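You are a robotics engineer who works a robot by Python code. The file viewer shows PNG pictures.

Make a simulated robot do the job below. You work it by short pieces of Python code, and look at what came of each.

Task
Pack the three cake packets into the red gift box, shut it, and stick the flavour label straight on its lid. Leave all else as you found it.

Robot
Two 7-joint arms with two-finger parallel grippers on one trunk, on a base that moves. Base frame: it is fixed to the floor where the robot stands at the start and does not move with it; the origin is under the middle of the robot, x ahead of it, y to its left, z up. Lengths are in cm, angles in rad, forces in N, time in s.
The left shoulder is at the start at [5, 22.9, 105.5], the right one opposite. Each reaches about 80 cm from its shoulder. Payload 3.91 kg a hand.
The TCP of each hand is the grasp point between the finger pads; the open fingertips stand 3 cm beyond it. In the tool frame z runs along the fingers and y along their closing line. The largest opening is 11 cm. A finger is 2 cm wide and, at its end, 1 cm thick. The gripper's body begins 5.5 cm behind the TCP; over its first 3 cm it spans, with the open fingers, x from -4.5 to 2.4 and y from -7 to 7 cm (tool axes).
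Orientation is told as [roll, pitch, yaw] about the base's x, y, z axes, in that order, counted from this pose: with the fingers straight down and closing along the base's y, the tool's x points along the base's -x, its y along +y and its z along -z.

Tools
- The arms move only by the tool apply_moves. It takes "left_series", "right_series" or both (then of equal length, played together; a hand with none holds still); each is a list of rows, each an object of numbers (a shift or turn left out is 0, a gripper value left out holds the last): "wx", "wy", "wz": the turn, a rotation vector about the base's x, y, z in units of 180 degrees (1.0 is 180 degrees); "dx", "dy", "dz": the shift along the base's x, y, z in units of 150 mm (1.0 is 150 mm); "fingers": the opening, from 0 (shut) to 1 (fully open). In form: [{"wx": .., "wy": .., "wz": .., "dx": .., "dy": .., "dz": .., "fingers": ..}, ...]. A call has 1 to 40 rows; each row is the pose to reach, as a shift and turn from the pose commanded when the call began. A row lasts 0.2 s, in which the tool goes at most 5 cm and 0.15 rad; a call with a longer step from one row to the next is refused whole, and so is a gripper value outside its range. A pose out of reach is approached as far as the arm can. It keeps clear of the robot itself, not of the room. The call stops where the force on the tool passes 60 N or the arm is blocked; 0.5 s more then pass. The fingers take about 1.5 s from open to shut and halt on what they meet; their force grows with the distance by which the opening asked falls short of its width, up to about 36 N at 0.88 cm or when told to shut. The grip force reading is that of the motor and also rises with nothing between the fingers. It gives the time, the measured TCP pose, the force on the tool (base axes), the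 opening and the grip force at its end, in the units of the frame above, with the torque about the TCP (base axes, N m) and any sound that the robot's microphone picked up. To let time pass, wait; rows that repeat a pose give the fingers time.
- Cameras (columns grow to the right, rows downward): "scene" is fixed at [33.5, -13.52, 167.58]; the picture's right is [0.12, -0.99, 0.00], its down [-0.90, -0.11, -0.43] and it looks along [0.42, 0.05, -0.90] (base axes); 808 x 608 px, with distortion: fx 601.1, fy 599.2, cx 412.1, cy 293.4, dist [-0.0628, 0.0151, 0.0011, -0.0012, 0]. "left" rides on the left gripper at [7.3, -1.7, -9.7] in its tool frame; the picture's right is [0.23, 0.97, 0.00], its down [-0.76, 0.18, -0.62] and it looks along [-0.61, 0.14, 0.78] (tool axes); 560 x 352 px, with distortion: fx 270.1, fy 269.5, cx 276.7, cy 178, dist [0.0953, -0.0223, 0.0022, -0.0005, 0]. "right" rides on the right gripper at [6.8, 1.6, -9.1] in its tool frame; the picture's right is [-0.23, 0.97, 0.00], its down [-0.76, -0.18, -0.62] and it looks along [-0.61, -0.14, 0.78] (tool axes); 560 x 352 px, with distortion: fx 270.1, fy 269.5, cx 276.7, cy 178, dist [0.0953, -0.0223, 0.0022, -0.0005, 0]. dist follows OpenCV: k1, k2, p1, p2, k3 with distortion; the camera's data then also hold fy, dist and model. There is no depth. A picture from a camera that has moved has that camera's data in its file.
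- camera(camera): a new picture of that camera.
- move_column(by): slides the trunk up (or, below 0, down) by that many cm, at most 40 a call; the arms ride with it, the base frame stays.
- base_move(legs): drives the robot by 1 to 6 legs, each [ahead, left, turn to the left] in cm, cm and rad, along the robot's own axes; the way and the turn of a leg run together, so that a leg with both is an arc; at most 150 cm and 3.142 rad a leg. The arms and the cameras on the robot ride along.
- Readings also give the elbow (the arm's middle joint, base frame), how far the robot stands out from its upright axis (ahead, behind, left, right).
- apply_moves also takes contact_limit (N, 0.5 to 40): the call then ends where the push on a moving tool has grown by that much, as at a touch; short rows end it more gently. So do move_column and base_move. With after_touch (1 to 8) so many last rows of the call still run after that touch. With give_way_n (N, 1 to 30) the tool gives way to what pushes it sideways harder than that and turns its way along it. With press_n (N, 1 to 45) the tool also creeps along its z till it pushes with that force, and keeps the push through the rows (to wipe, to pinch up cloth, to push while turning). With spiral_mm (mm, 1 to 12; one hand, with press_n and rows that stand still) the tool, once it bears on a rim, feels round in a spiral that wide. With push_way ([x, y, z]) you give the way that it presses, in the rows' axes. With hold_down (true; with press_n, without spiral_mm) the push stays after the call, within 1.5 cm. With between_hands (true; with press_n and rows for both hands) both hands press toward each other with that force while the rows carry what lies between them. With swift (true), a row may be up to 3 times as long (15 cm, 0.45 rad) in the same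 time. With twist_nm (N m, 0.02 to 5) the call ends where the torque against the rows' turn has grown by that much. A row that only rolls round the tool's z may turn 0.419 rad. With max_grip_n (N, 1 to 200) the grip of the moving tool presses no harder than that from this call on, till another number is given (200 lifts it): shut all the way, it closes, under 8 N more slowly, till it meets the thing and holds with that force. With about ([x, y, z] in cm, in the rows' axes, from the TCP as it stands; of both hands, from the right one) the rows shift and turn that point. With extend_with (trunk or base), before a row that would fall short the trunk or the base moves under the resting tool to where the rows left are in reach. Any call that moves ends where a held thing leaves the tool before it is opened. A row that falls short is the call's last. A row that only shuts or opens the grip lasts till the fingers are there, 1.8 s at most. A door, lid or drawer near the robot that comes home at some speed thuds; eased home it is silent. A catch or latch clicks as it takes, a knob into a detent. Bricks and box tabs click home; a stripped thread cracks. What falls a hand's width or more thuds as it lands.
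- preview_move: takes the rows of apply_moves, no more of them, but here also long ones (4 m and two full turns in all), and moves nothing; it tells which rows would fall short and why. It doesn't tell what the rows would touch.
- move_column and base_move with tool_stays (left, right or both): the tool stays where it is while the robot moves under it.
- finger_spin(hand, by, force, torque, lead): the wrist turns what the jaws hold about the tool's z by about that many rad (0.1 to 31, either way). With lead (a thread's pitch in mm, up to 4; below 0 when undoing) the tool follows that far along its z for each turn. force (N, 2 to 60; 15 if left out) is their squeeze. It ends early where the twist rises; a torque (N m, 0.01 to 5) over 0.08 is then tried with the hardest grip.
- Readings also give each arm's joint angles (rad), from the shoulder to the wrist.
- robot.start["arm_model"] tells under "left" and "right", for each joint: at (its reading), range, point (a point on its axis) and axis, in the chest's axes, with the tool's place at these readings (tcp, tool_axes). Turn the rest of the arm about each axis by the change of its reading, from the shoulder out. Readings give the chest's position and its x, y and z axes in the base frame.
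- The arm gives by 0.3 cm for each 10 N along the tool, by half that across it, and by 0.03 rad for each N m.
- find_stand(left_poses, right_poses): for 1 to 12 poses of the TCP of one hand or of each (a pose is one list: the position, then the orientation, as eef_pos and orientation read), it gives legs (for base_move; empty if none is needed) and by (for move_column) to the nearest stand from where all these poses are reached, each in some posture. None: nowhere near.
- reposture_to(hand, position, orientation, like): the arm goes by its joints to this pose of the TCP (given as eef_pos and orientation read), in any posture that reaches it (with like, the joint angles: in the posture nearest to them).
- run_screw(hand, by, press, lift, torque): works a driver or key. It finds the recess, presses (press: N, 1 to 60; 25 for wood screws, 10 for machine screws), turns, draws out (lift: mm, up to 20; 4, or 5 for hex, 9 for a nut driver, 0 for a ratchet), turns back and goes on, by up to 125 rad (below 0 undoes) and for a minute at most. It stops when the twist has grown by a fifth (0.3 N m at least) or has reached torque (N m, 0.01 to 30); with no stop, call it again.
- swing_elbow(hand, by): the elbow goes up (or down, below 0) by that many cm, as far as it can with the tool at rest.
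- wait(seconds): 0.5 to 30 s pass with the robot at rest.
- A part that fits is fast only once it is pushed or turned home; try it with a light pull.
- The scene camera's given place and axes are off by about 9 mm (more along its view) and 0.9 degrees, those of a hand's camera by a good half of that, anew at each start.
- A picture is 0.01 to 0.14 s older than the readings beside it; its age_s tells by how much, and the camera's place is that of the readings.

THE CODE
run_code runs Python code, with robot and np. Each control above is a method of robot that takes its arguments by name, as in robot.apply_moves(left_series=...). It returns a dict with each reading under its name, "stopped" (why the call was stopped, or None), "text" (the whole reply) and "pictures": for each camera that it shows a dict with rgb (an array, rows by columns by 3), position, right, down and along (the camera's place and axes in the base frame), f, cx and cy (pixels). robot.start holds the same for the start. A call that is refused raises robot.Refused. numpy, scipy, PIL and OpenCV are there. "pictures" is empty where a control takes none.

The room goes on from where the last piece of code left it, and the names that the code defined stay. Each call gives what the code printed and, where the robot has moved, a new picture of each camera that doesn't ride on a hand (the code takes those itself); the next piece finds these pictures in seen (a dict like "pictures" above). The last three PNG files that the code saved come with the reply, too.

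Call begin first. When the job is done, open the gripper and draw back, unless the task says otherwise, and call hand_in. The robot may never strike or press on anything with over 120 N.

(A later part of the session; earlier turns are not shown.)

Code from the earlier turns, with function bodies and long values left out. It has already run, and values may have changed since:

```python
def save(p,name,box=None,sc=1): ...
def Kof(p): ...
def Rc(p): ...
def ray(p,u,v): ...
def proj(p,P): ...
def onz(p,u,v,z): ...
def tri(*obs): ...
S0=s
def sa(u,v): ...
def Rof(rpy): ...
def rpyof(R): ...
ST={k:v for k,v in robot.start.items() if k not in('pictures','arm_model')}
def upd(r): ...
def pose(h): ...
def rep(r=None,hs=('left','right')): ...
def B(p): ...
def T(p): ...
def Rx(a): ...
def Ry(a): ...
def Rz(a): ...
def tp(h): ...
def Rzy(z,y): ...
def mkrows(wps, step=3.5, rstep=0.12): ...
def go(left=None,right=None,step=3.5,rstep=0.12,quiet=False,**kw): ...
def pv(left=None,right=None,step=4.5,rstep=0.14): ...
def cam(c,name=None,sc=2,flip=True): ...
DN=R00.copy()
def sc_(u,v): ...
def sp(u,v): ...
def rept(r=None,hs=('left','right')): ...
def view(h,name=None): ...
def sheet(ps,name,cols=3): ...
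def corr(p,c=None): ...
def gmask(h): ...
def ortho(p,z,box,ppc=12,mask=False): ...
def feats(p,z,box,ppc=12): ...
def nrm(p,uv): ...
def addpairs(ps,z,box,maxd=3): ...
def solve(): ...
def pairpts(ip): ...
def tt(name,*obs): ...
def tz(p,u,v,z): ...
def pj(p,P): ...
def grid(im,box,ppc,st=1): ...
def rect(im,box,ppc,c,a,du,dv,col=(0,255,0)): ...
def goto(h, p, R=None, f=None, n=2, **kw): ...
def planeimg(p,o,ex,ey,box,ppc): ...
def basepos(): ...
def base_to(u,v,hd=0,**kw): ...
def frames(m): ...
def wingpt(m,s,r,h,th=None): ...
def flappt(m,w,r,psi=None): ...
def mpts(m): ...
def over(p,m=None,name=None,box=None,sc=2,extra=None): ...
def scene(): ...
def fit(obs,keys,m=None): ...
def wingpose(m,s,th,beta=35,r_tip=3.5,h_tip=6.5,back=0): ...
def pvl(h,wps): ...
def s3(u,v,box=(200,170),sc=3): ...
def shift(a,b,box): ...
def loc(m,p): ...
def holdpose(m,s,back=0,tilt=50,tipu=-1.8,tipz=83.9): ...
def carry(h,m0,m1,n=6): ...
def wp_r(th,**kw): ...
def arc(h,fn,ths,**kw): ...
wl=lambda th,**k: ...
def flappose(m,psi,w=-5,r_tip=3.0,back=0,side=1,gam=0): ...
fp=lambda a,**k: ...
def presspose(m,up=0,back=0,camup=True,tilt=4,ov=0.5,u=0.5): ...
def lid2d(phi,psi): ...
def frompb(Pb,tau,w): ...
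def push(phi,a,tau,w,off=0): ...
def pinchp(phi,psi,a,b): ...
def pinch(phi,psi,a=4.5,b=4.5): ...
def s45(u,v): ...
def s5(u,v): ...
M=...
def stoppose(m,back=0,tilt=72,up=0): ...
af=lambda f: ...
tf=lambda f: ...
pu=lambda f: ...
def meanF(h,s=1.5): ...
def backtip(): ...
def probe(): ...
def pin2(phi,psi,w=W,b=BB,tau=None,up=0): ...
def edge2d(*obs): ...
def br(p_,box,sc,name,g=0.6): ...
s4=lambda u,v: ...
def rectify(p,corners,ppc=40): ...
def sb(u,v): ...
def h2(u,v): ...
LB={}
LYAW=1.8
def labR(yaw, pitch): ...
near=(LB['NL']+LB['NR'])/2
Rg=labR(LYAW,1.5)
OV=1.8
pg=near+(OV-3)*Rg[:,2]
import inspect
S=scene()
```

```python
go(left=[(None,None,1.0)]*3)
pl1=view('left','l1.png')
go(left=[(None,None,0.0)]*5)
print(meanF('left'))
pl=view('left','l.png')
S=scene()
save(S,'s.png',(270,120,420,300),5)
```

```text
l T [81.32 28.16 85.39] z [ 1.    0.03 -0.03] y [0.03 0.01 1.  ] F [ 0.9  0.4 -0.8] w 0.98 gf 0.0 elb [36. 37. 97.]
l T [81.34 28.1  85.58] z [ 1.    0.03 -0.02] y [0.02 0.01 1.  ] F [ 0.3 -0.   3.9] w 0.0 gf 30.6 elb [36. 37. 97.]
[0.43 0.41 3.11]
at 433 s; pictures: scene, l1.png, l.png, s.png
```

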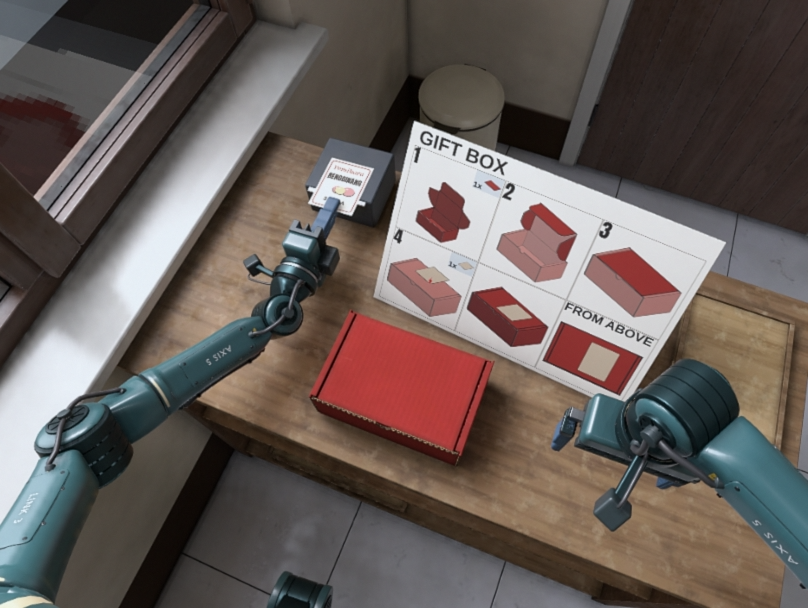

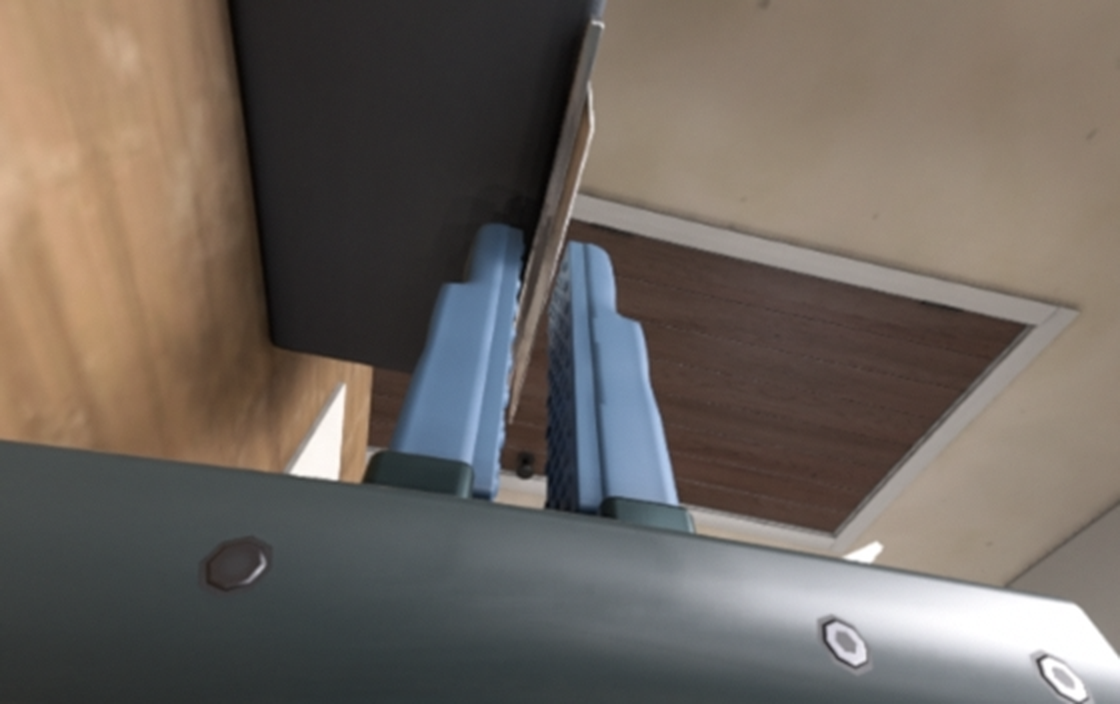

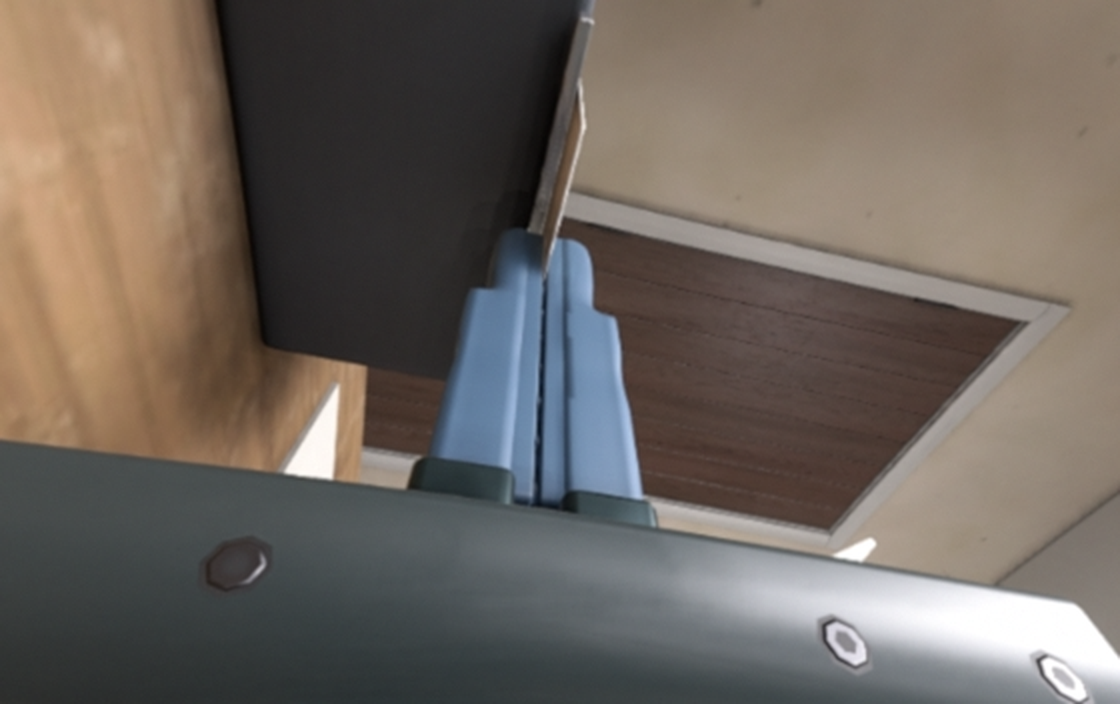

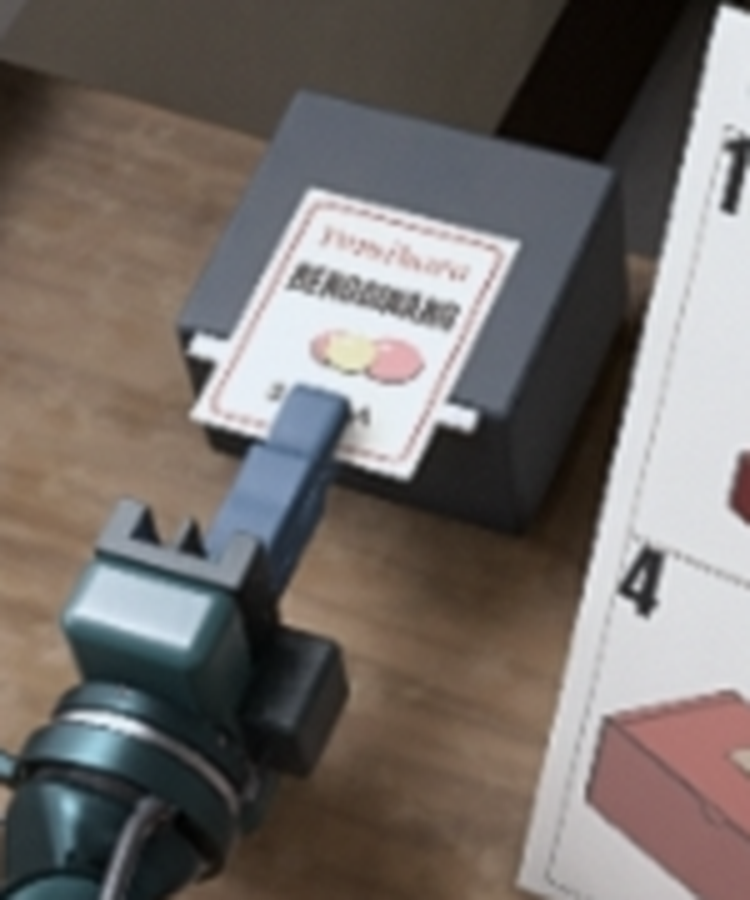

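```python
Sd0=S
p0,R0=tp('left')
for dz,du in [(0.15,0),(0.45,-0.05),(0.8,-0.15)]:
    go(left=[(p0+np.array([du,0,dz]),None)],step=0.3,contact_limit=8)
    print(meanF('left'))
pl=view('left','l.png')
S=scene()
save(S,'s.png',(270,120,420,300),5)
```

```text
l T [81.34 28.1  85.59] z [ 1.    0.03 -0.02] y [0.02 0.   1.  ] F [1.3 0.7 1.4] w 0.0 gf 30.5 elb [36. 37. 96.]
[1.05 0.42 2.22]
l T [81.27 28.09 86.07] z [ 1.    0.03 -0.02] y [0.02 0.01 1.  ] F [-0.9 -0.2  0.1] w 0.0 gf 30.8 elb [36. 37. 96.]
[-0.14  0.05  0.05]
l T [81.29 28.05 86.16] z [ 1.    0.03 -0.02] y [0.02 0.01 1.  ] F [ 1.  -0.3  0.3] w 0.0 gf 29.8 elb [36. 37. 97.]
[-0.07  0.09 -0.04]
at 440 s; pictures: scene, l.png, s.png
```

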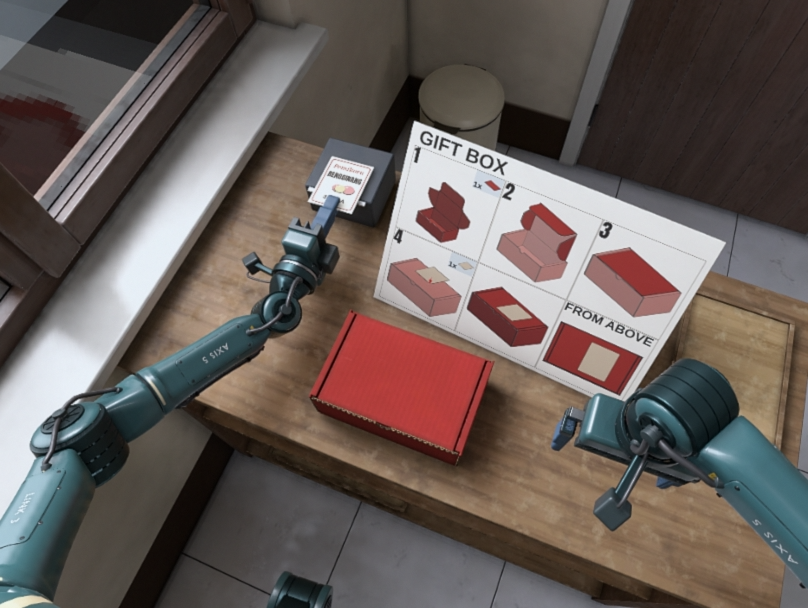

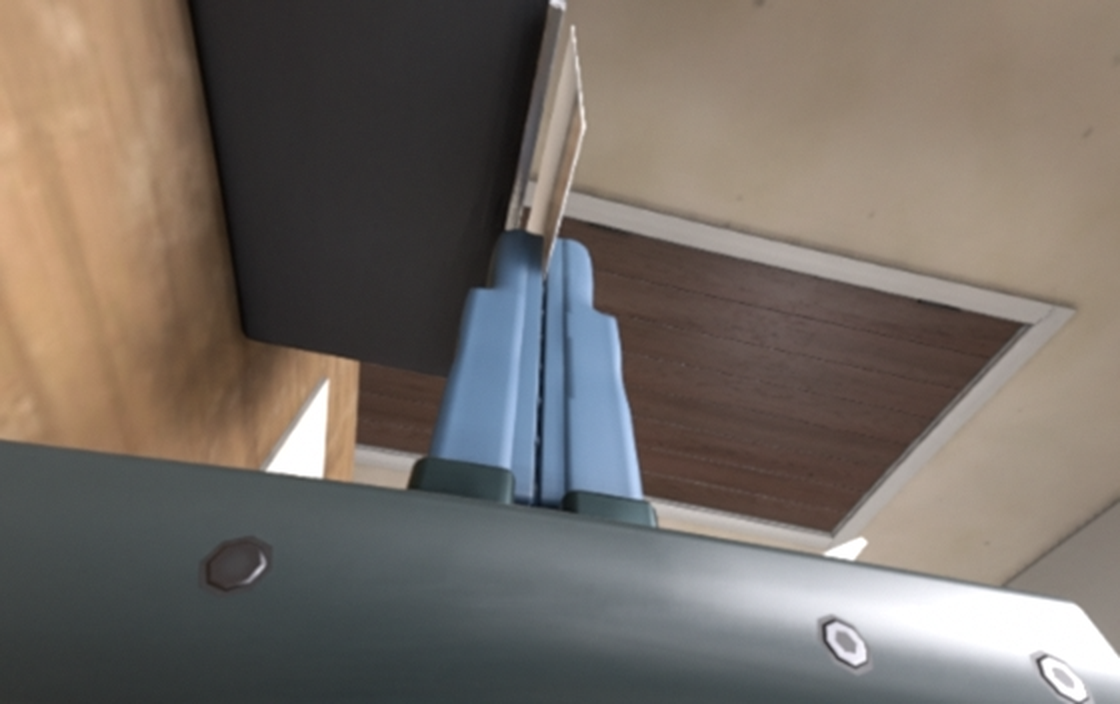

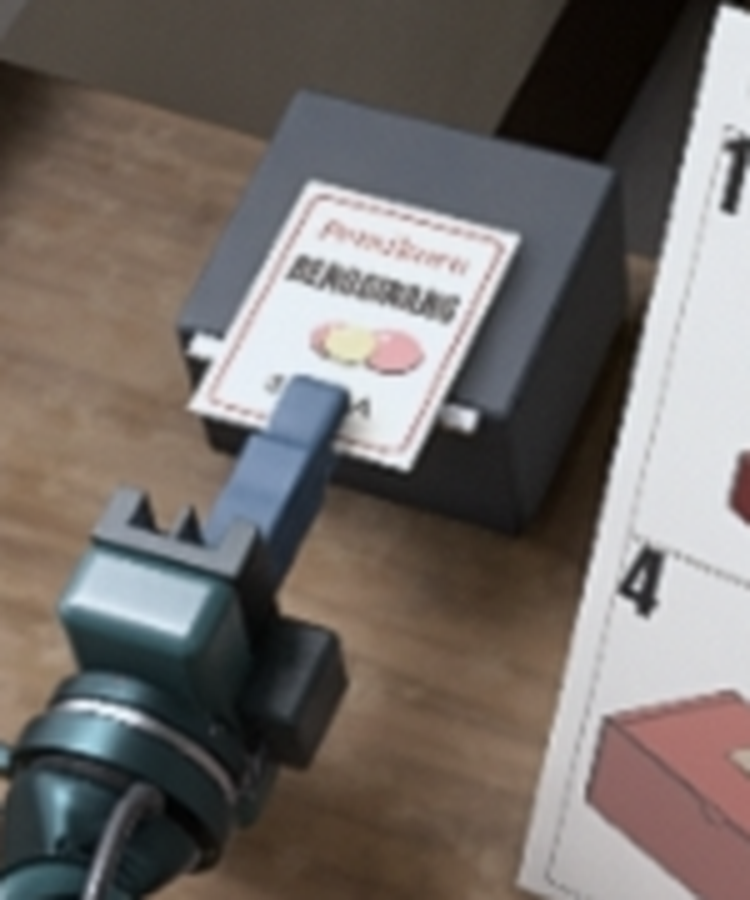

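```python
go(left=[(p0+np.array([-0.3,0,2.5]),None)],step=0.8,contact_limit=5)
go(left=[(pg+np.array([-4,0,6]),None)],step=1.5)
print(meanF('left'))
pl=view('left','l.png')
S=scene()
save(S,'s.png',(260,110,420,300),5)
print(shift(S0,S,(350,135,400,200)))
```

```text
l T [80.87 28.04 88.16] z [ 1.    0.03 -0.03] y [0.03 0.01 1.  ] F [0.2 0.9 0.2] w 0.0 gf 30.0 elb [35. 38. 98.]
l T [77.49 28.4  91.47] z [ 1.    0.03 -0.03] y [0.03 0.01 1.  ] F [ 0.3 -0.1  0. ] w 0.0 gf 30.0 elb [33. 42. 98.]
[ 0.4   0.03 -0.33]
[-12.77  -4.12]
at 443 s; pictures: scene, l.png, s.png
```

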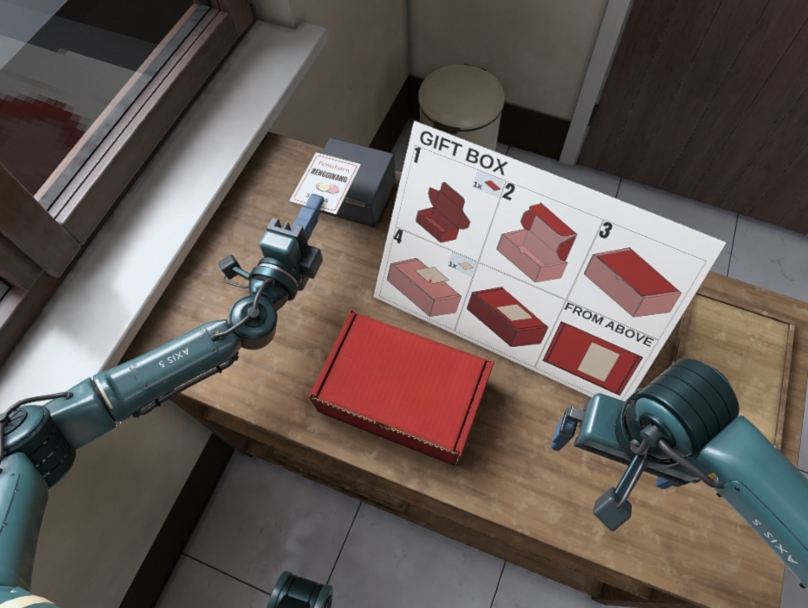

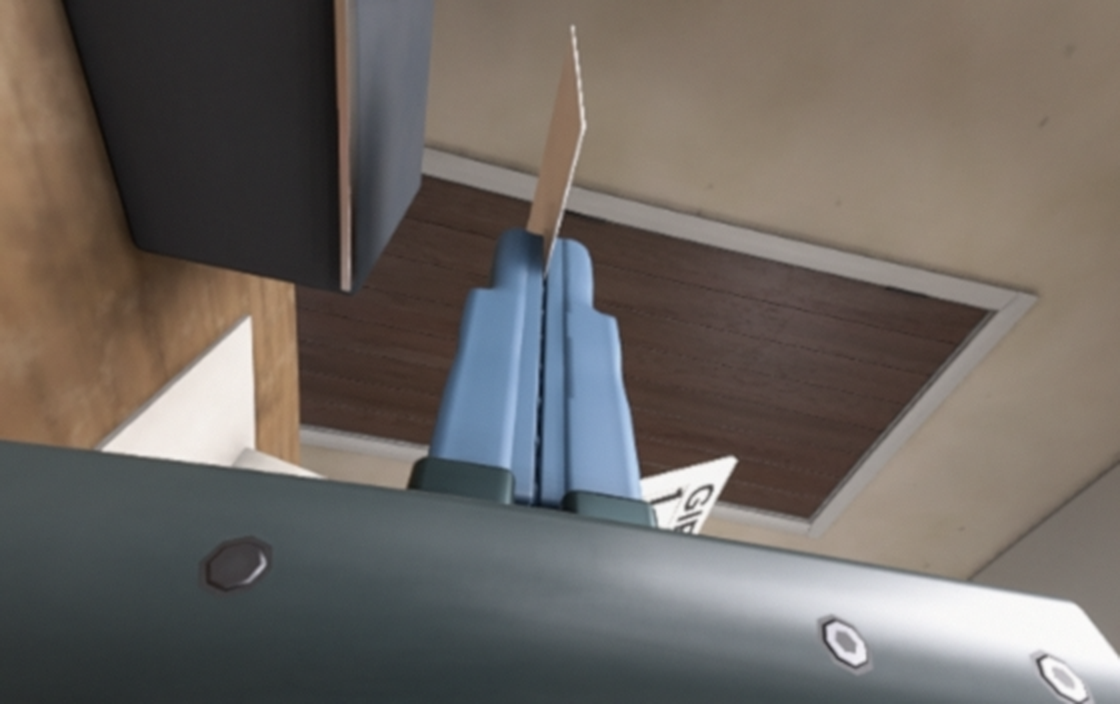

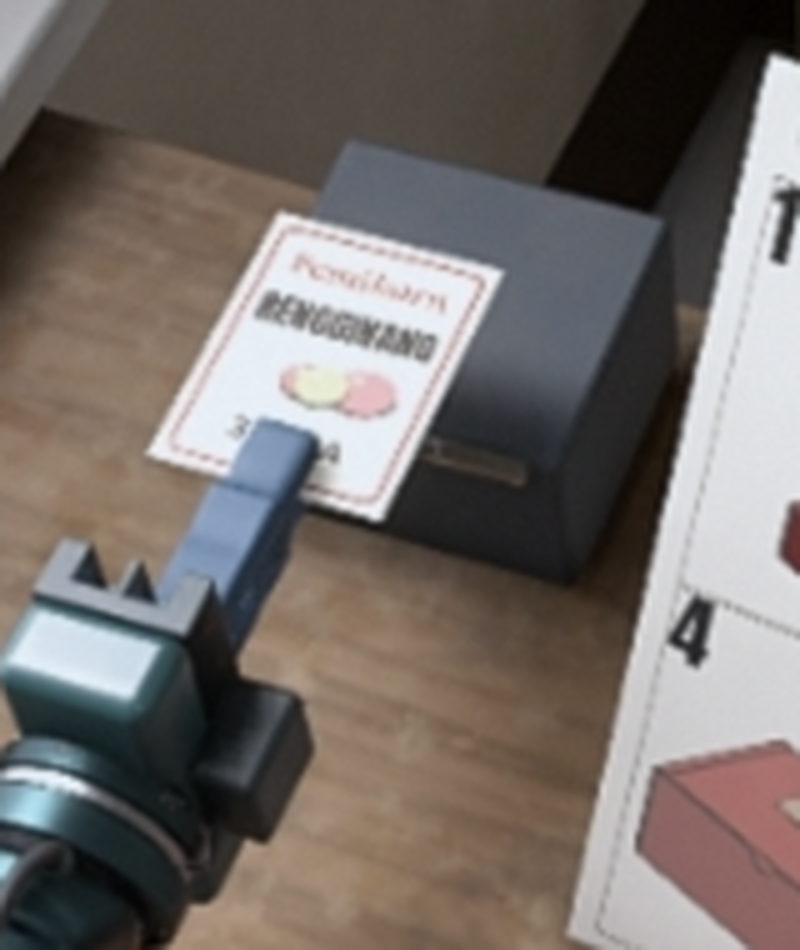

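```python
wps=[((68,28.4,93),labR(1,3)),((59,25,94),labR(0,6)),((55,14,93),labR(0,8)),((53.8,4.8,92),labR(0,8))]
print(pvl('left',[(np.array(a,float),b) for a,b in wps]))
# sheet corners
for k,(u,v) in dict(TL=(414,122),BL=(374,297)).items():
    print(k,[tz(S,u,v,z).round(1) for z in (78,90,95,100,105)])
```

```text
every row is in reach
{'stopped': None, 'text': 'every row is in reach', 'every row is in reach': '', 'pictures': {}}
TL [array([110.6,  24.7,  78. ]), array([100.5,  20.7,  90. ]), array([96.2, 19. , 95. ]), array([ 92. ,  17.3, 100. ]), array([ 87.8,  15.6, 105. ])]
BL [array([73.7, 17.4, 78. ]), array([68.6, 14.4, 90. ]), array([66.5, 13.1, 95. ]), array([ 64.4,  11.8, 100. ]), array([ 62.2,  10.5, 105. ])]
at 443 s; pictures: scene
```

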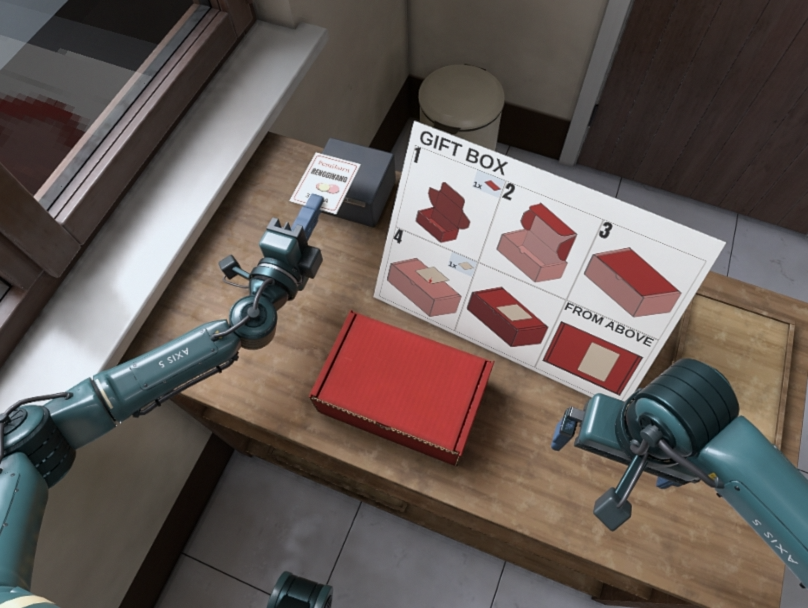

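```python
go(left=[(np.array(a,float),b) for a,b in wps],step=2.5)
pl=view('left','l.png')
S=scene()
save(S,'s.png',(290,280,520,490),5)
```

```text
l T [53.74  4.8  92.14] z [ 0.99 -0.   -0.14] y [0.14 0.   0.99] F [ 1.   1.1 -0.1] w 0.0 gf 30.1 elb [29. 34. 90.]
at 447 s; pictures: scene, l.png, s.png
```

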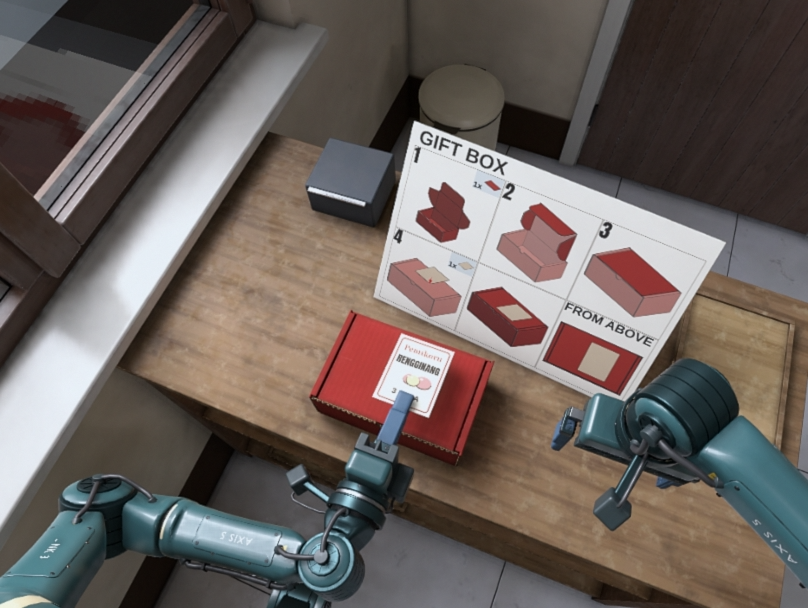

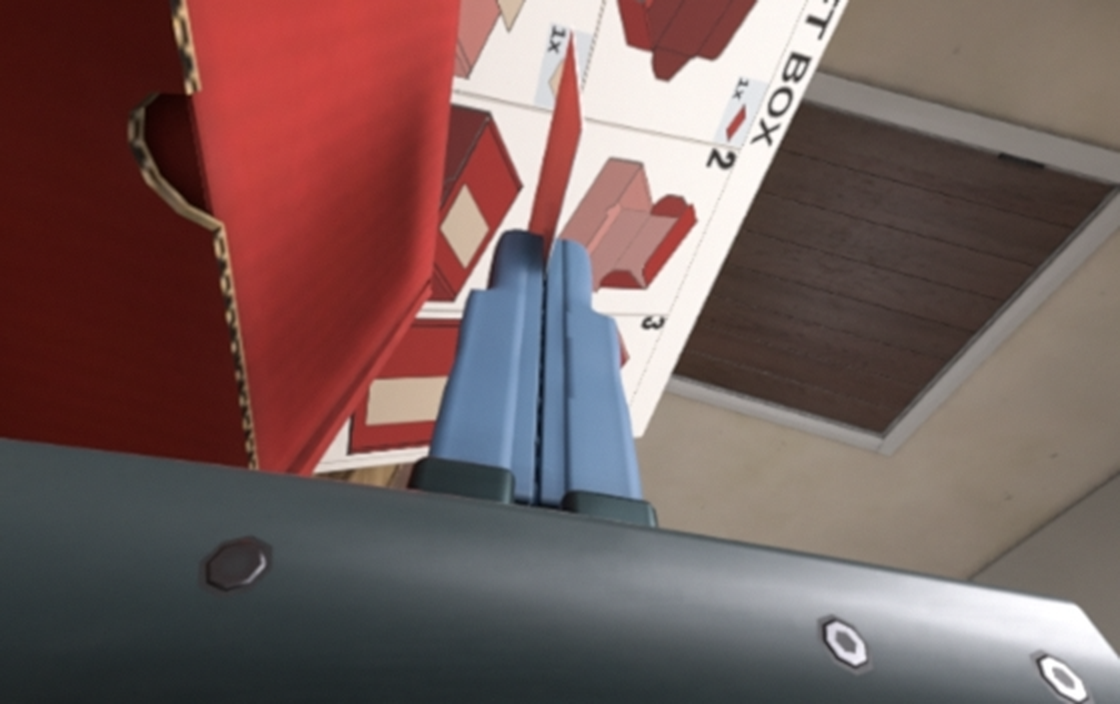

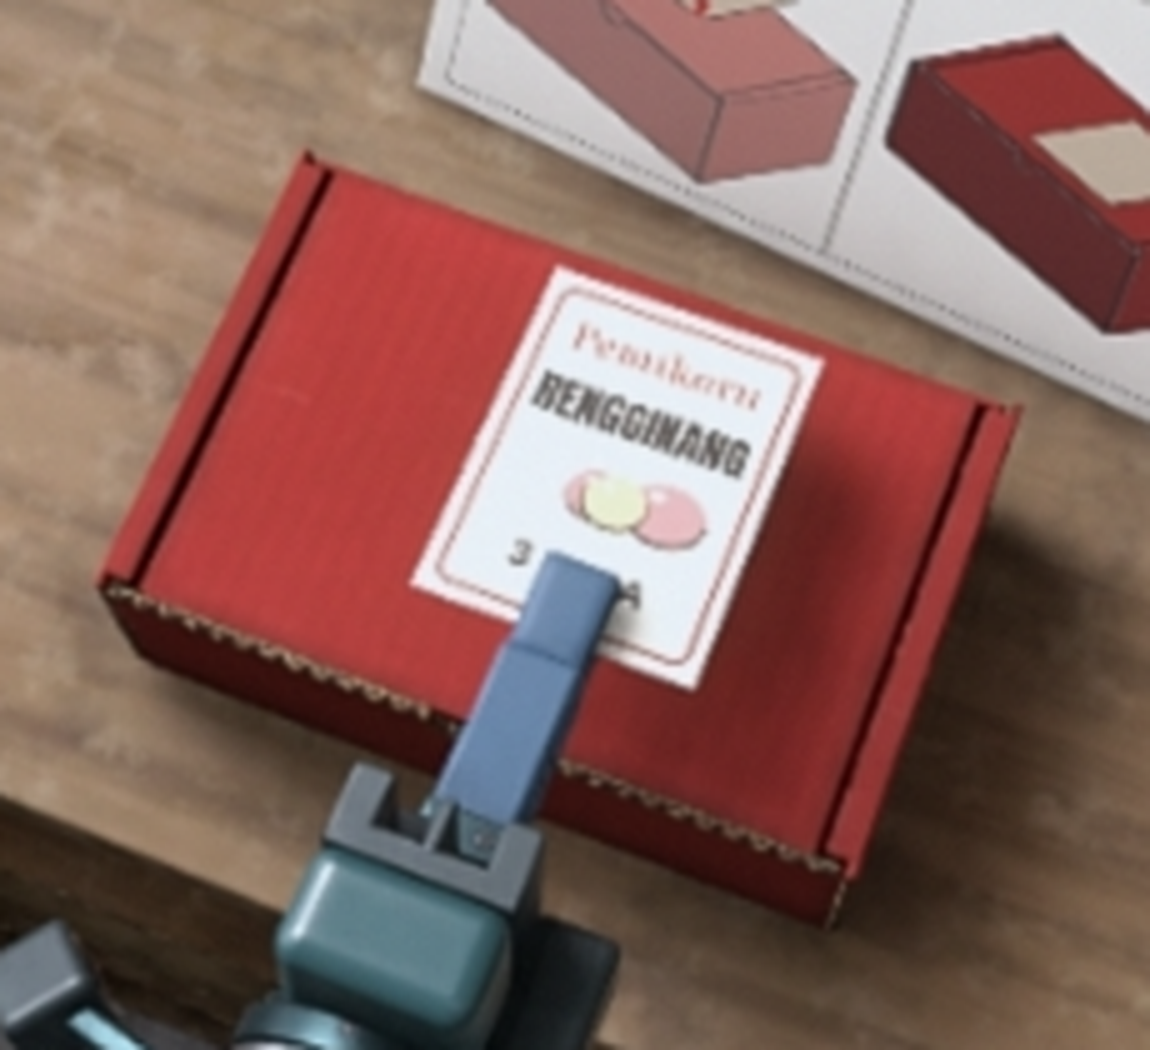

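```python
for yaw in (0,45,90):
    R=Rz(yaw)@DN
    r=pvl('right',[(np.array([60,-8,102.]),R),(np.array([61,-2,100.]),R),(np.array([63.5,4.8,95.]),R),(np.array([63.5,4.8,89.]),R),(np.array([56,4.8,89.]),R)])
```

```text
every row is in reach
every row is in reach
right hand would fall short: row 1, 2, 3, 4, 5 (row 1: joint 7 at its end (1 is at the shoulder); short by 5.0 cm and 0.611 rad; another posture of the arm reaches the last pose; with extend_with the robot looks for a place from which the rows are in reach)
at 447 s; pictures: scene
```

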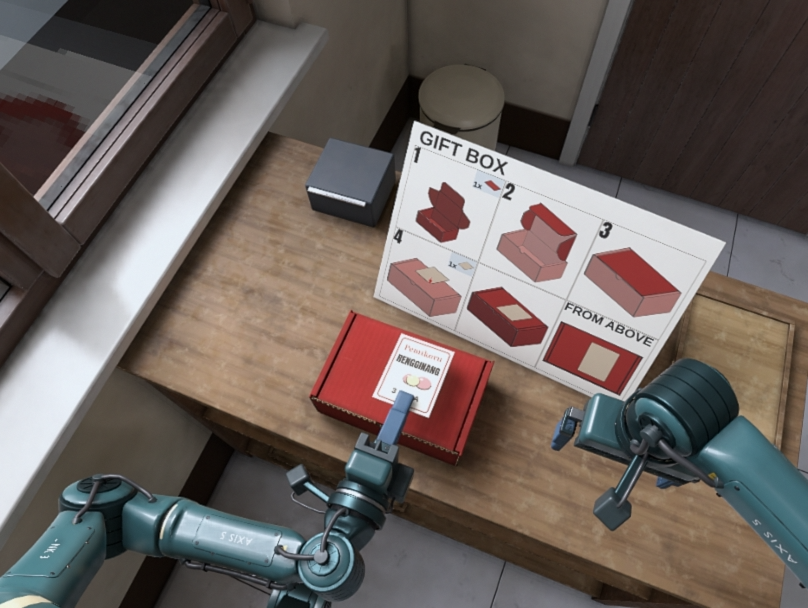

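```python
R45=Rz(45)@DN
go(right=[(np.array([57,-14,103.]),R45),(np.array([57,-6,102.]),R45)],step=3)
pr1=view('right','r.png')
S=scene()
```

```text
r T [ 57.06  -6.17 101.89] z [-0.01 -0.01 -1.  ] y [-0.71  0.71  0.  ] F [-0.6 -0.2 -0.3] w 10.99 gf 0.1 elb [ 45. -33. 121.]
at 450 s; pictures: scene, r.png
```

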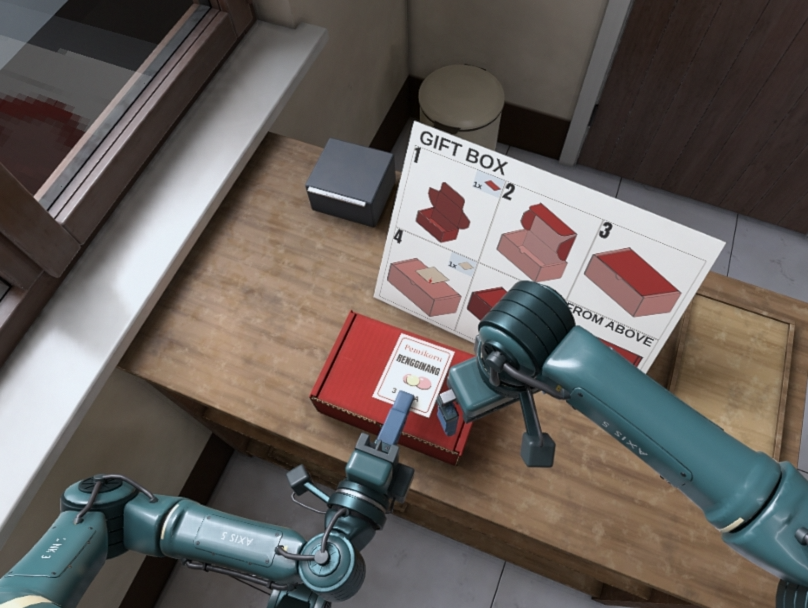

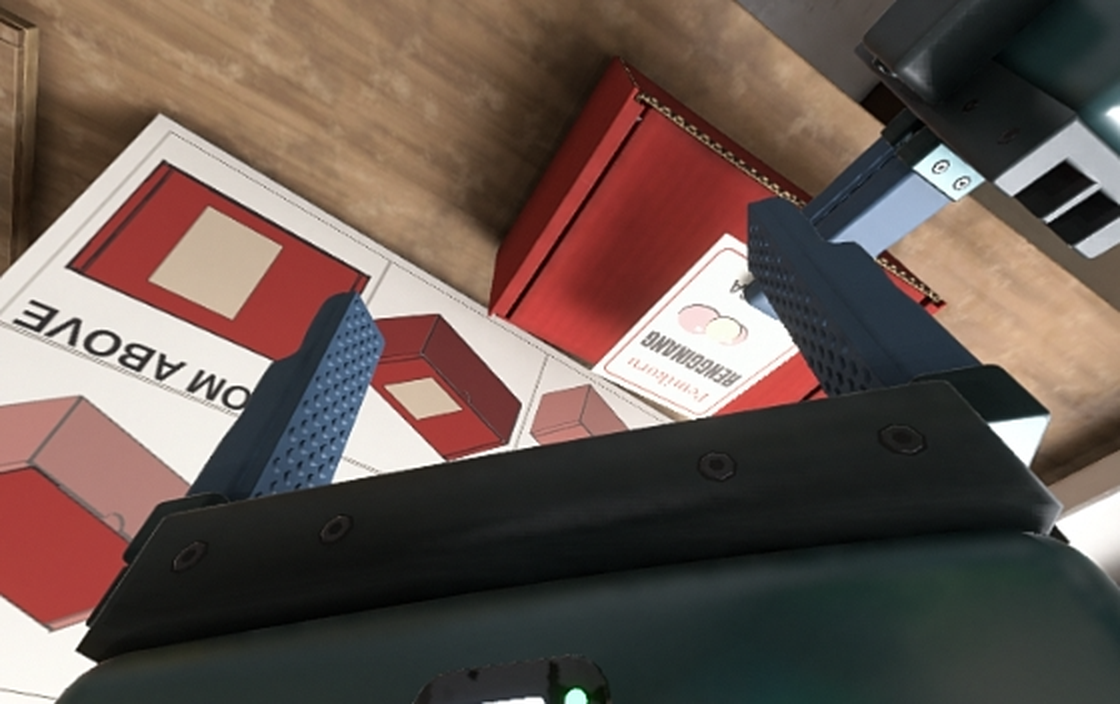

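```python
go(right=[(np.array([58.5,-4,104.5]),R45),(np.array([58.5,3.0,104.5]),R45)],step=3)
pr2=view('right','r.png')
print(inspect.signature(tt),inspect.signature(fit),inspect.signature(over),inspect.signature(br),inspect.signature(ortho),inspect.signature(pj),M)
```

```text
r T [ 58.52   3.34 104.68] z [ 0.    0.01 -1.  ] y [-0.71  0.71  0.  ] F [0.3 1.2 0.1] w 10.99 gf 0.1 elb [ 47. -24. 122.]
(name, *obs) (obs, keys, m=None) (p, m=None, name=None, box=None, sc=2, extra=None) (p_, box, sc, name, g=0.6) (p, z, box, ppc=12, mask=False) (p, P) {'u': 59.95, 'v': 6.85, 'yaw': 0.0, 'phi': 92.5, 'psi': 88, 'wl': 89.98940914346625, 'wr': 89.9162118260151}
at 451 s; pictures: scene, r.png
```

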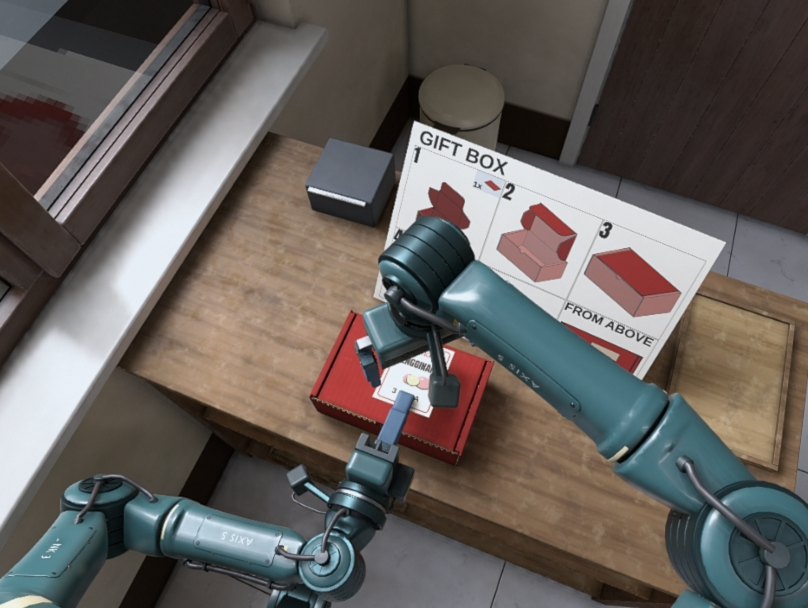

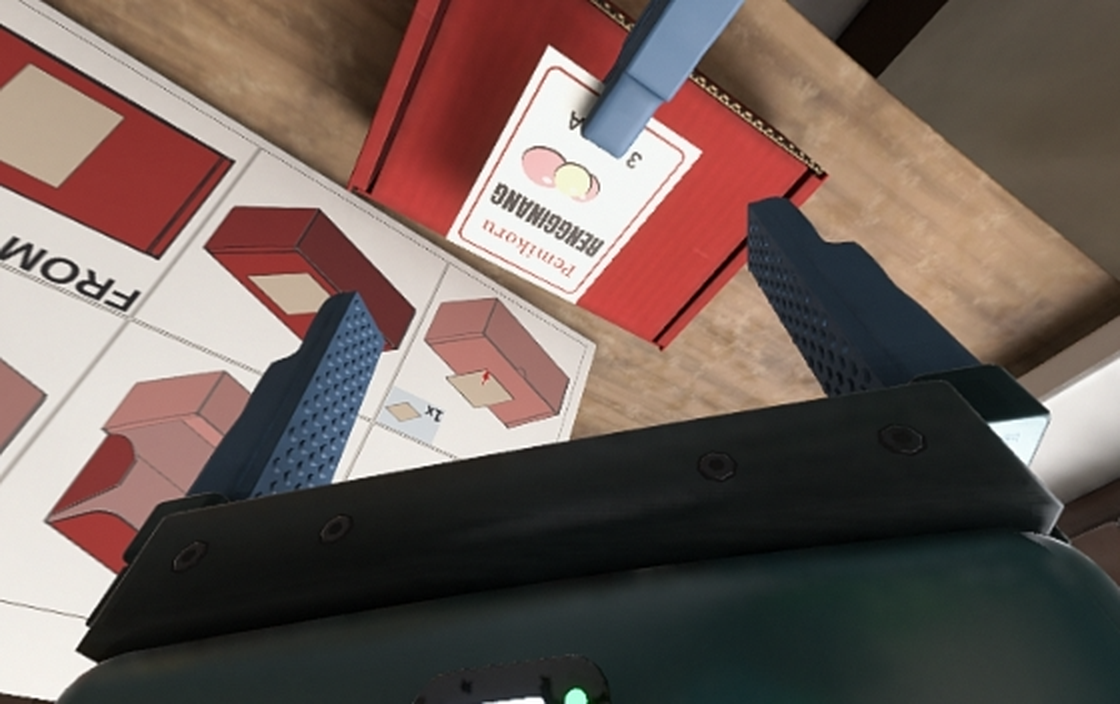

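```python
cs={'FL':(555,265),'FR':(824,359),'NR':(696,690),'NL':(410,583)}
cr={'NR':(549,45),'NL':(702,153),'FL':(574,303),'FR':(447,236)}
pL,RL=tp('left')
LT={}
for k in cs:
    a=s3(*cs[k],(290,280),5); b=h2(*cr[k])
    P=tt(k,(S,*a),(pr2,*b))
    LT[k]=RL.T@(P-pL)
    print('   tool',LT[k].round(2))
pol=[np.array([pL+RL@LT[k] for k in ('NL','FL','FR','NR','NL')])]
over(pr2,M,'o1.png',(140,0,440,200),4,extra=pol)
over(S,M,'o2.png',(290,280,520,490),5,extra=pol)
```

```text
FL [64.98  9.02 89.61] [0.09, 0.09]
   tool [ 4.41 -1.   11.52]
FR [65.78  1.45 87.71] [0.09, 0.09]
   tool [-3.15 -2.78 12.6 ]
NR [54.51  0.98 93.16] [0.02, 0.02]
   tool [-3.66  1.06  0.7 ]
NL [54.81  8.78 91.63] [0.08, 0.08]
   tool [ 4.14 -0.4   1.17]
at 451 s; pictures: o1.png, o2.png
```

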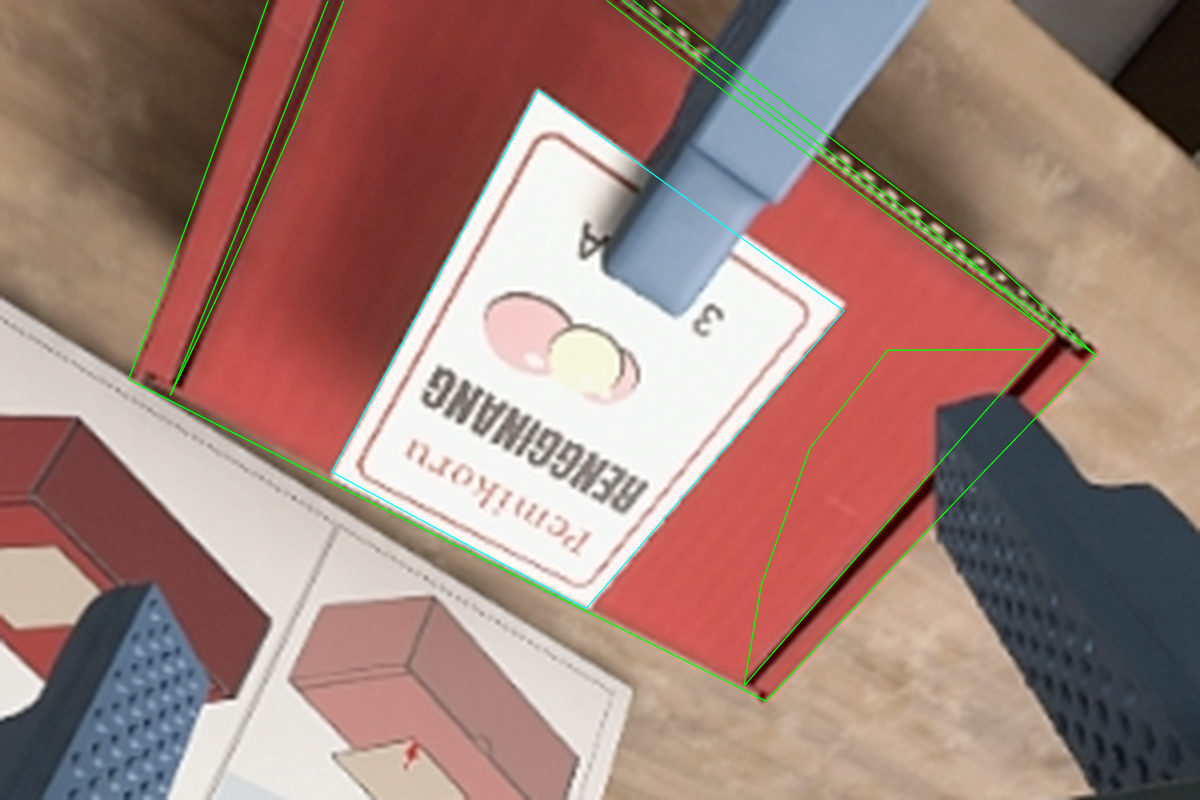

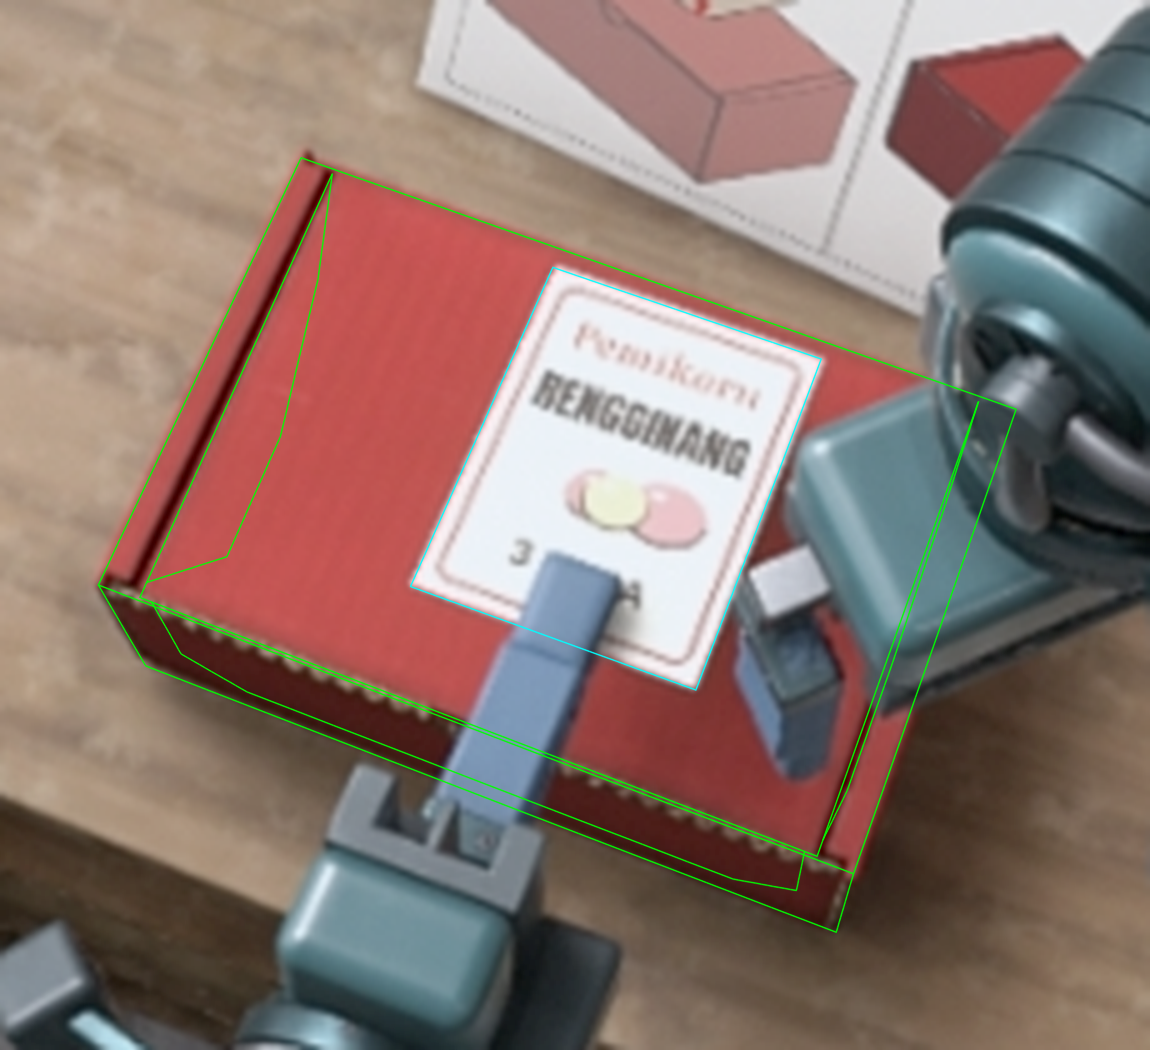

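```python
from scipy.optimize import least_squares
from scipy.spatial.transform import Rotation as Rot
def labc(x):
    # x: centre in tool frame(3), rotvec(3), W, Lg
    Q=Rot.from_rotvec(x[3:6]).as_matrix(); W,Lg=x[6],x[7]
    return {k:x[:3]+Q@np.array([sx*W/2,0,sz*Lg/2]) for k,(sx,sz) in dict(NL=(1,-1),NR=(-1,-1),FL=(1,1),FR=(-1,1)).items()}
obs=[(S,k,s3(*cs[k],(290,280),5),1.5) for k in cs]+[(pr2,k,h2(*cr[k]),1) for k in cr]+[(pr1,'NR',h2(726,234),1),(pr1,'FR',h2(592,371),1),(pl,'NL',h2(584,127),1),(pl,'FL',h2(573,27),1)]
def res(x):
    C=labc(x); r=[]
    for p,k,uv,w in obs:
        r+=list(w*(np.ravel(pj(p,pL+RL@C[k]))-np.array(uv)))
    r+=[(x[6]-7.65)*10,(x[7]-9.95)*10]
    return np.array(r)
so=least_squares(res,np.array([0.2,0,6.2,0,0,0,7.65,9.95]))
XL=so.x; print(XL[:3].round(2),np.degrees(XL[3:6]).round(2),XL[6:].round(2)); print(so.fun.round(1))
LC=labc(XL)
for k in LC: print(k,LC[k].round(2),(pL+RL@LC[k]).round(2))
print(RL.round(3))
```

```text
[ 0.3  -0.22  6.07] [0.06 0.58 1.86] [7.56 9.93]
[ 0.2  1.3 -1.1  2.  -0.8  1.   0.7  0.9 -0.9  0.3  0.2  1.  -0.4  1.6 -1.6  1.4  0.4  0.4 -0.9 -0.  -0.1  0.   0.1 -0.9 -0.9 -0.2]
NL [ 4.03 -0.09  1.07] [54.75  8.67 91.95]
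NR [-3.53 -0.34  1.15] [54.77  1.11 91.71]
FL [ 4.13 -0.1  11.  ] [64.58  8.73 90.57]
FR [-3.43 -0.35 11.08] [64.6   1.18 90.33]
[[ 0.    0.14  0.99]
 [ 1.    0.   -0.  ]
 [-0.    0.99 -0.14]]
at 451 s; pictures: none, as the robot has not moved
```

```python
farT=(LC['FL']+LC['FR'])/2
Rp=labR(-0.4,8)
def tcp_for(far,R): return np.array(far,float)-R@farT
tgt=tcp_for((64.9,4.8,86.52+0.7),Rp); print(tgt)
goto('left',tgt,Rp,step=1.0,contact_limit=2.5)
pl=view('left','l.png'); pr=view('right','r.png'); S=scene()
pL,RL=tp('left')
def polL(): 
    pL,RL=tp('left'); return np.array([pL+RL@LC[k] for k in ('NL','FL','FR','NR','NL')])
def lidz(u): return 86.6-(66.65-u)*0.045
TG=np.array([[u,v,lidz(u)] for u,v in [(55,8.6),(64.9,8.6),(64.9,1.0),(55,1.0),(55,8.6)]])
print(polL().round(2))
over(pr,M,'o1.png',(140,0,440,200),4,extra=[polL(),TG])
over(pl,M,'o2.png',(130,0,430,200),4,extra=[polL(),TG])
```

```text
[54.    4.53 88.98]
l T [53.79  4.59 88.89] z [ 0.99 -0.01 -0.14] y [0.14 0.   0.99] F [-0.2  0.1 -0.1] w 0.0 gf 30.1 elb [29. 34. 90.]
[[54.85  8.61 88.64]
 [64.69  8.66 87.25]
 [64.69  1.1  87.  ]
 [54.86  1.05 88.4 ]
 [54.85  8.61 88.64]]
at 454 s; pictures: scene, r.png, o1.png, o2.png
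```

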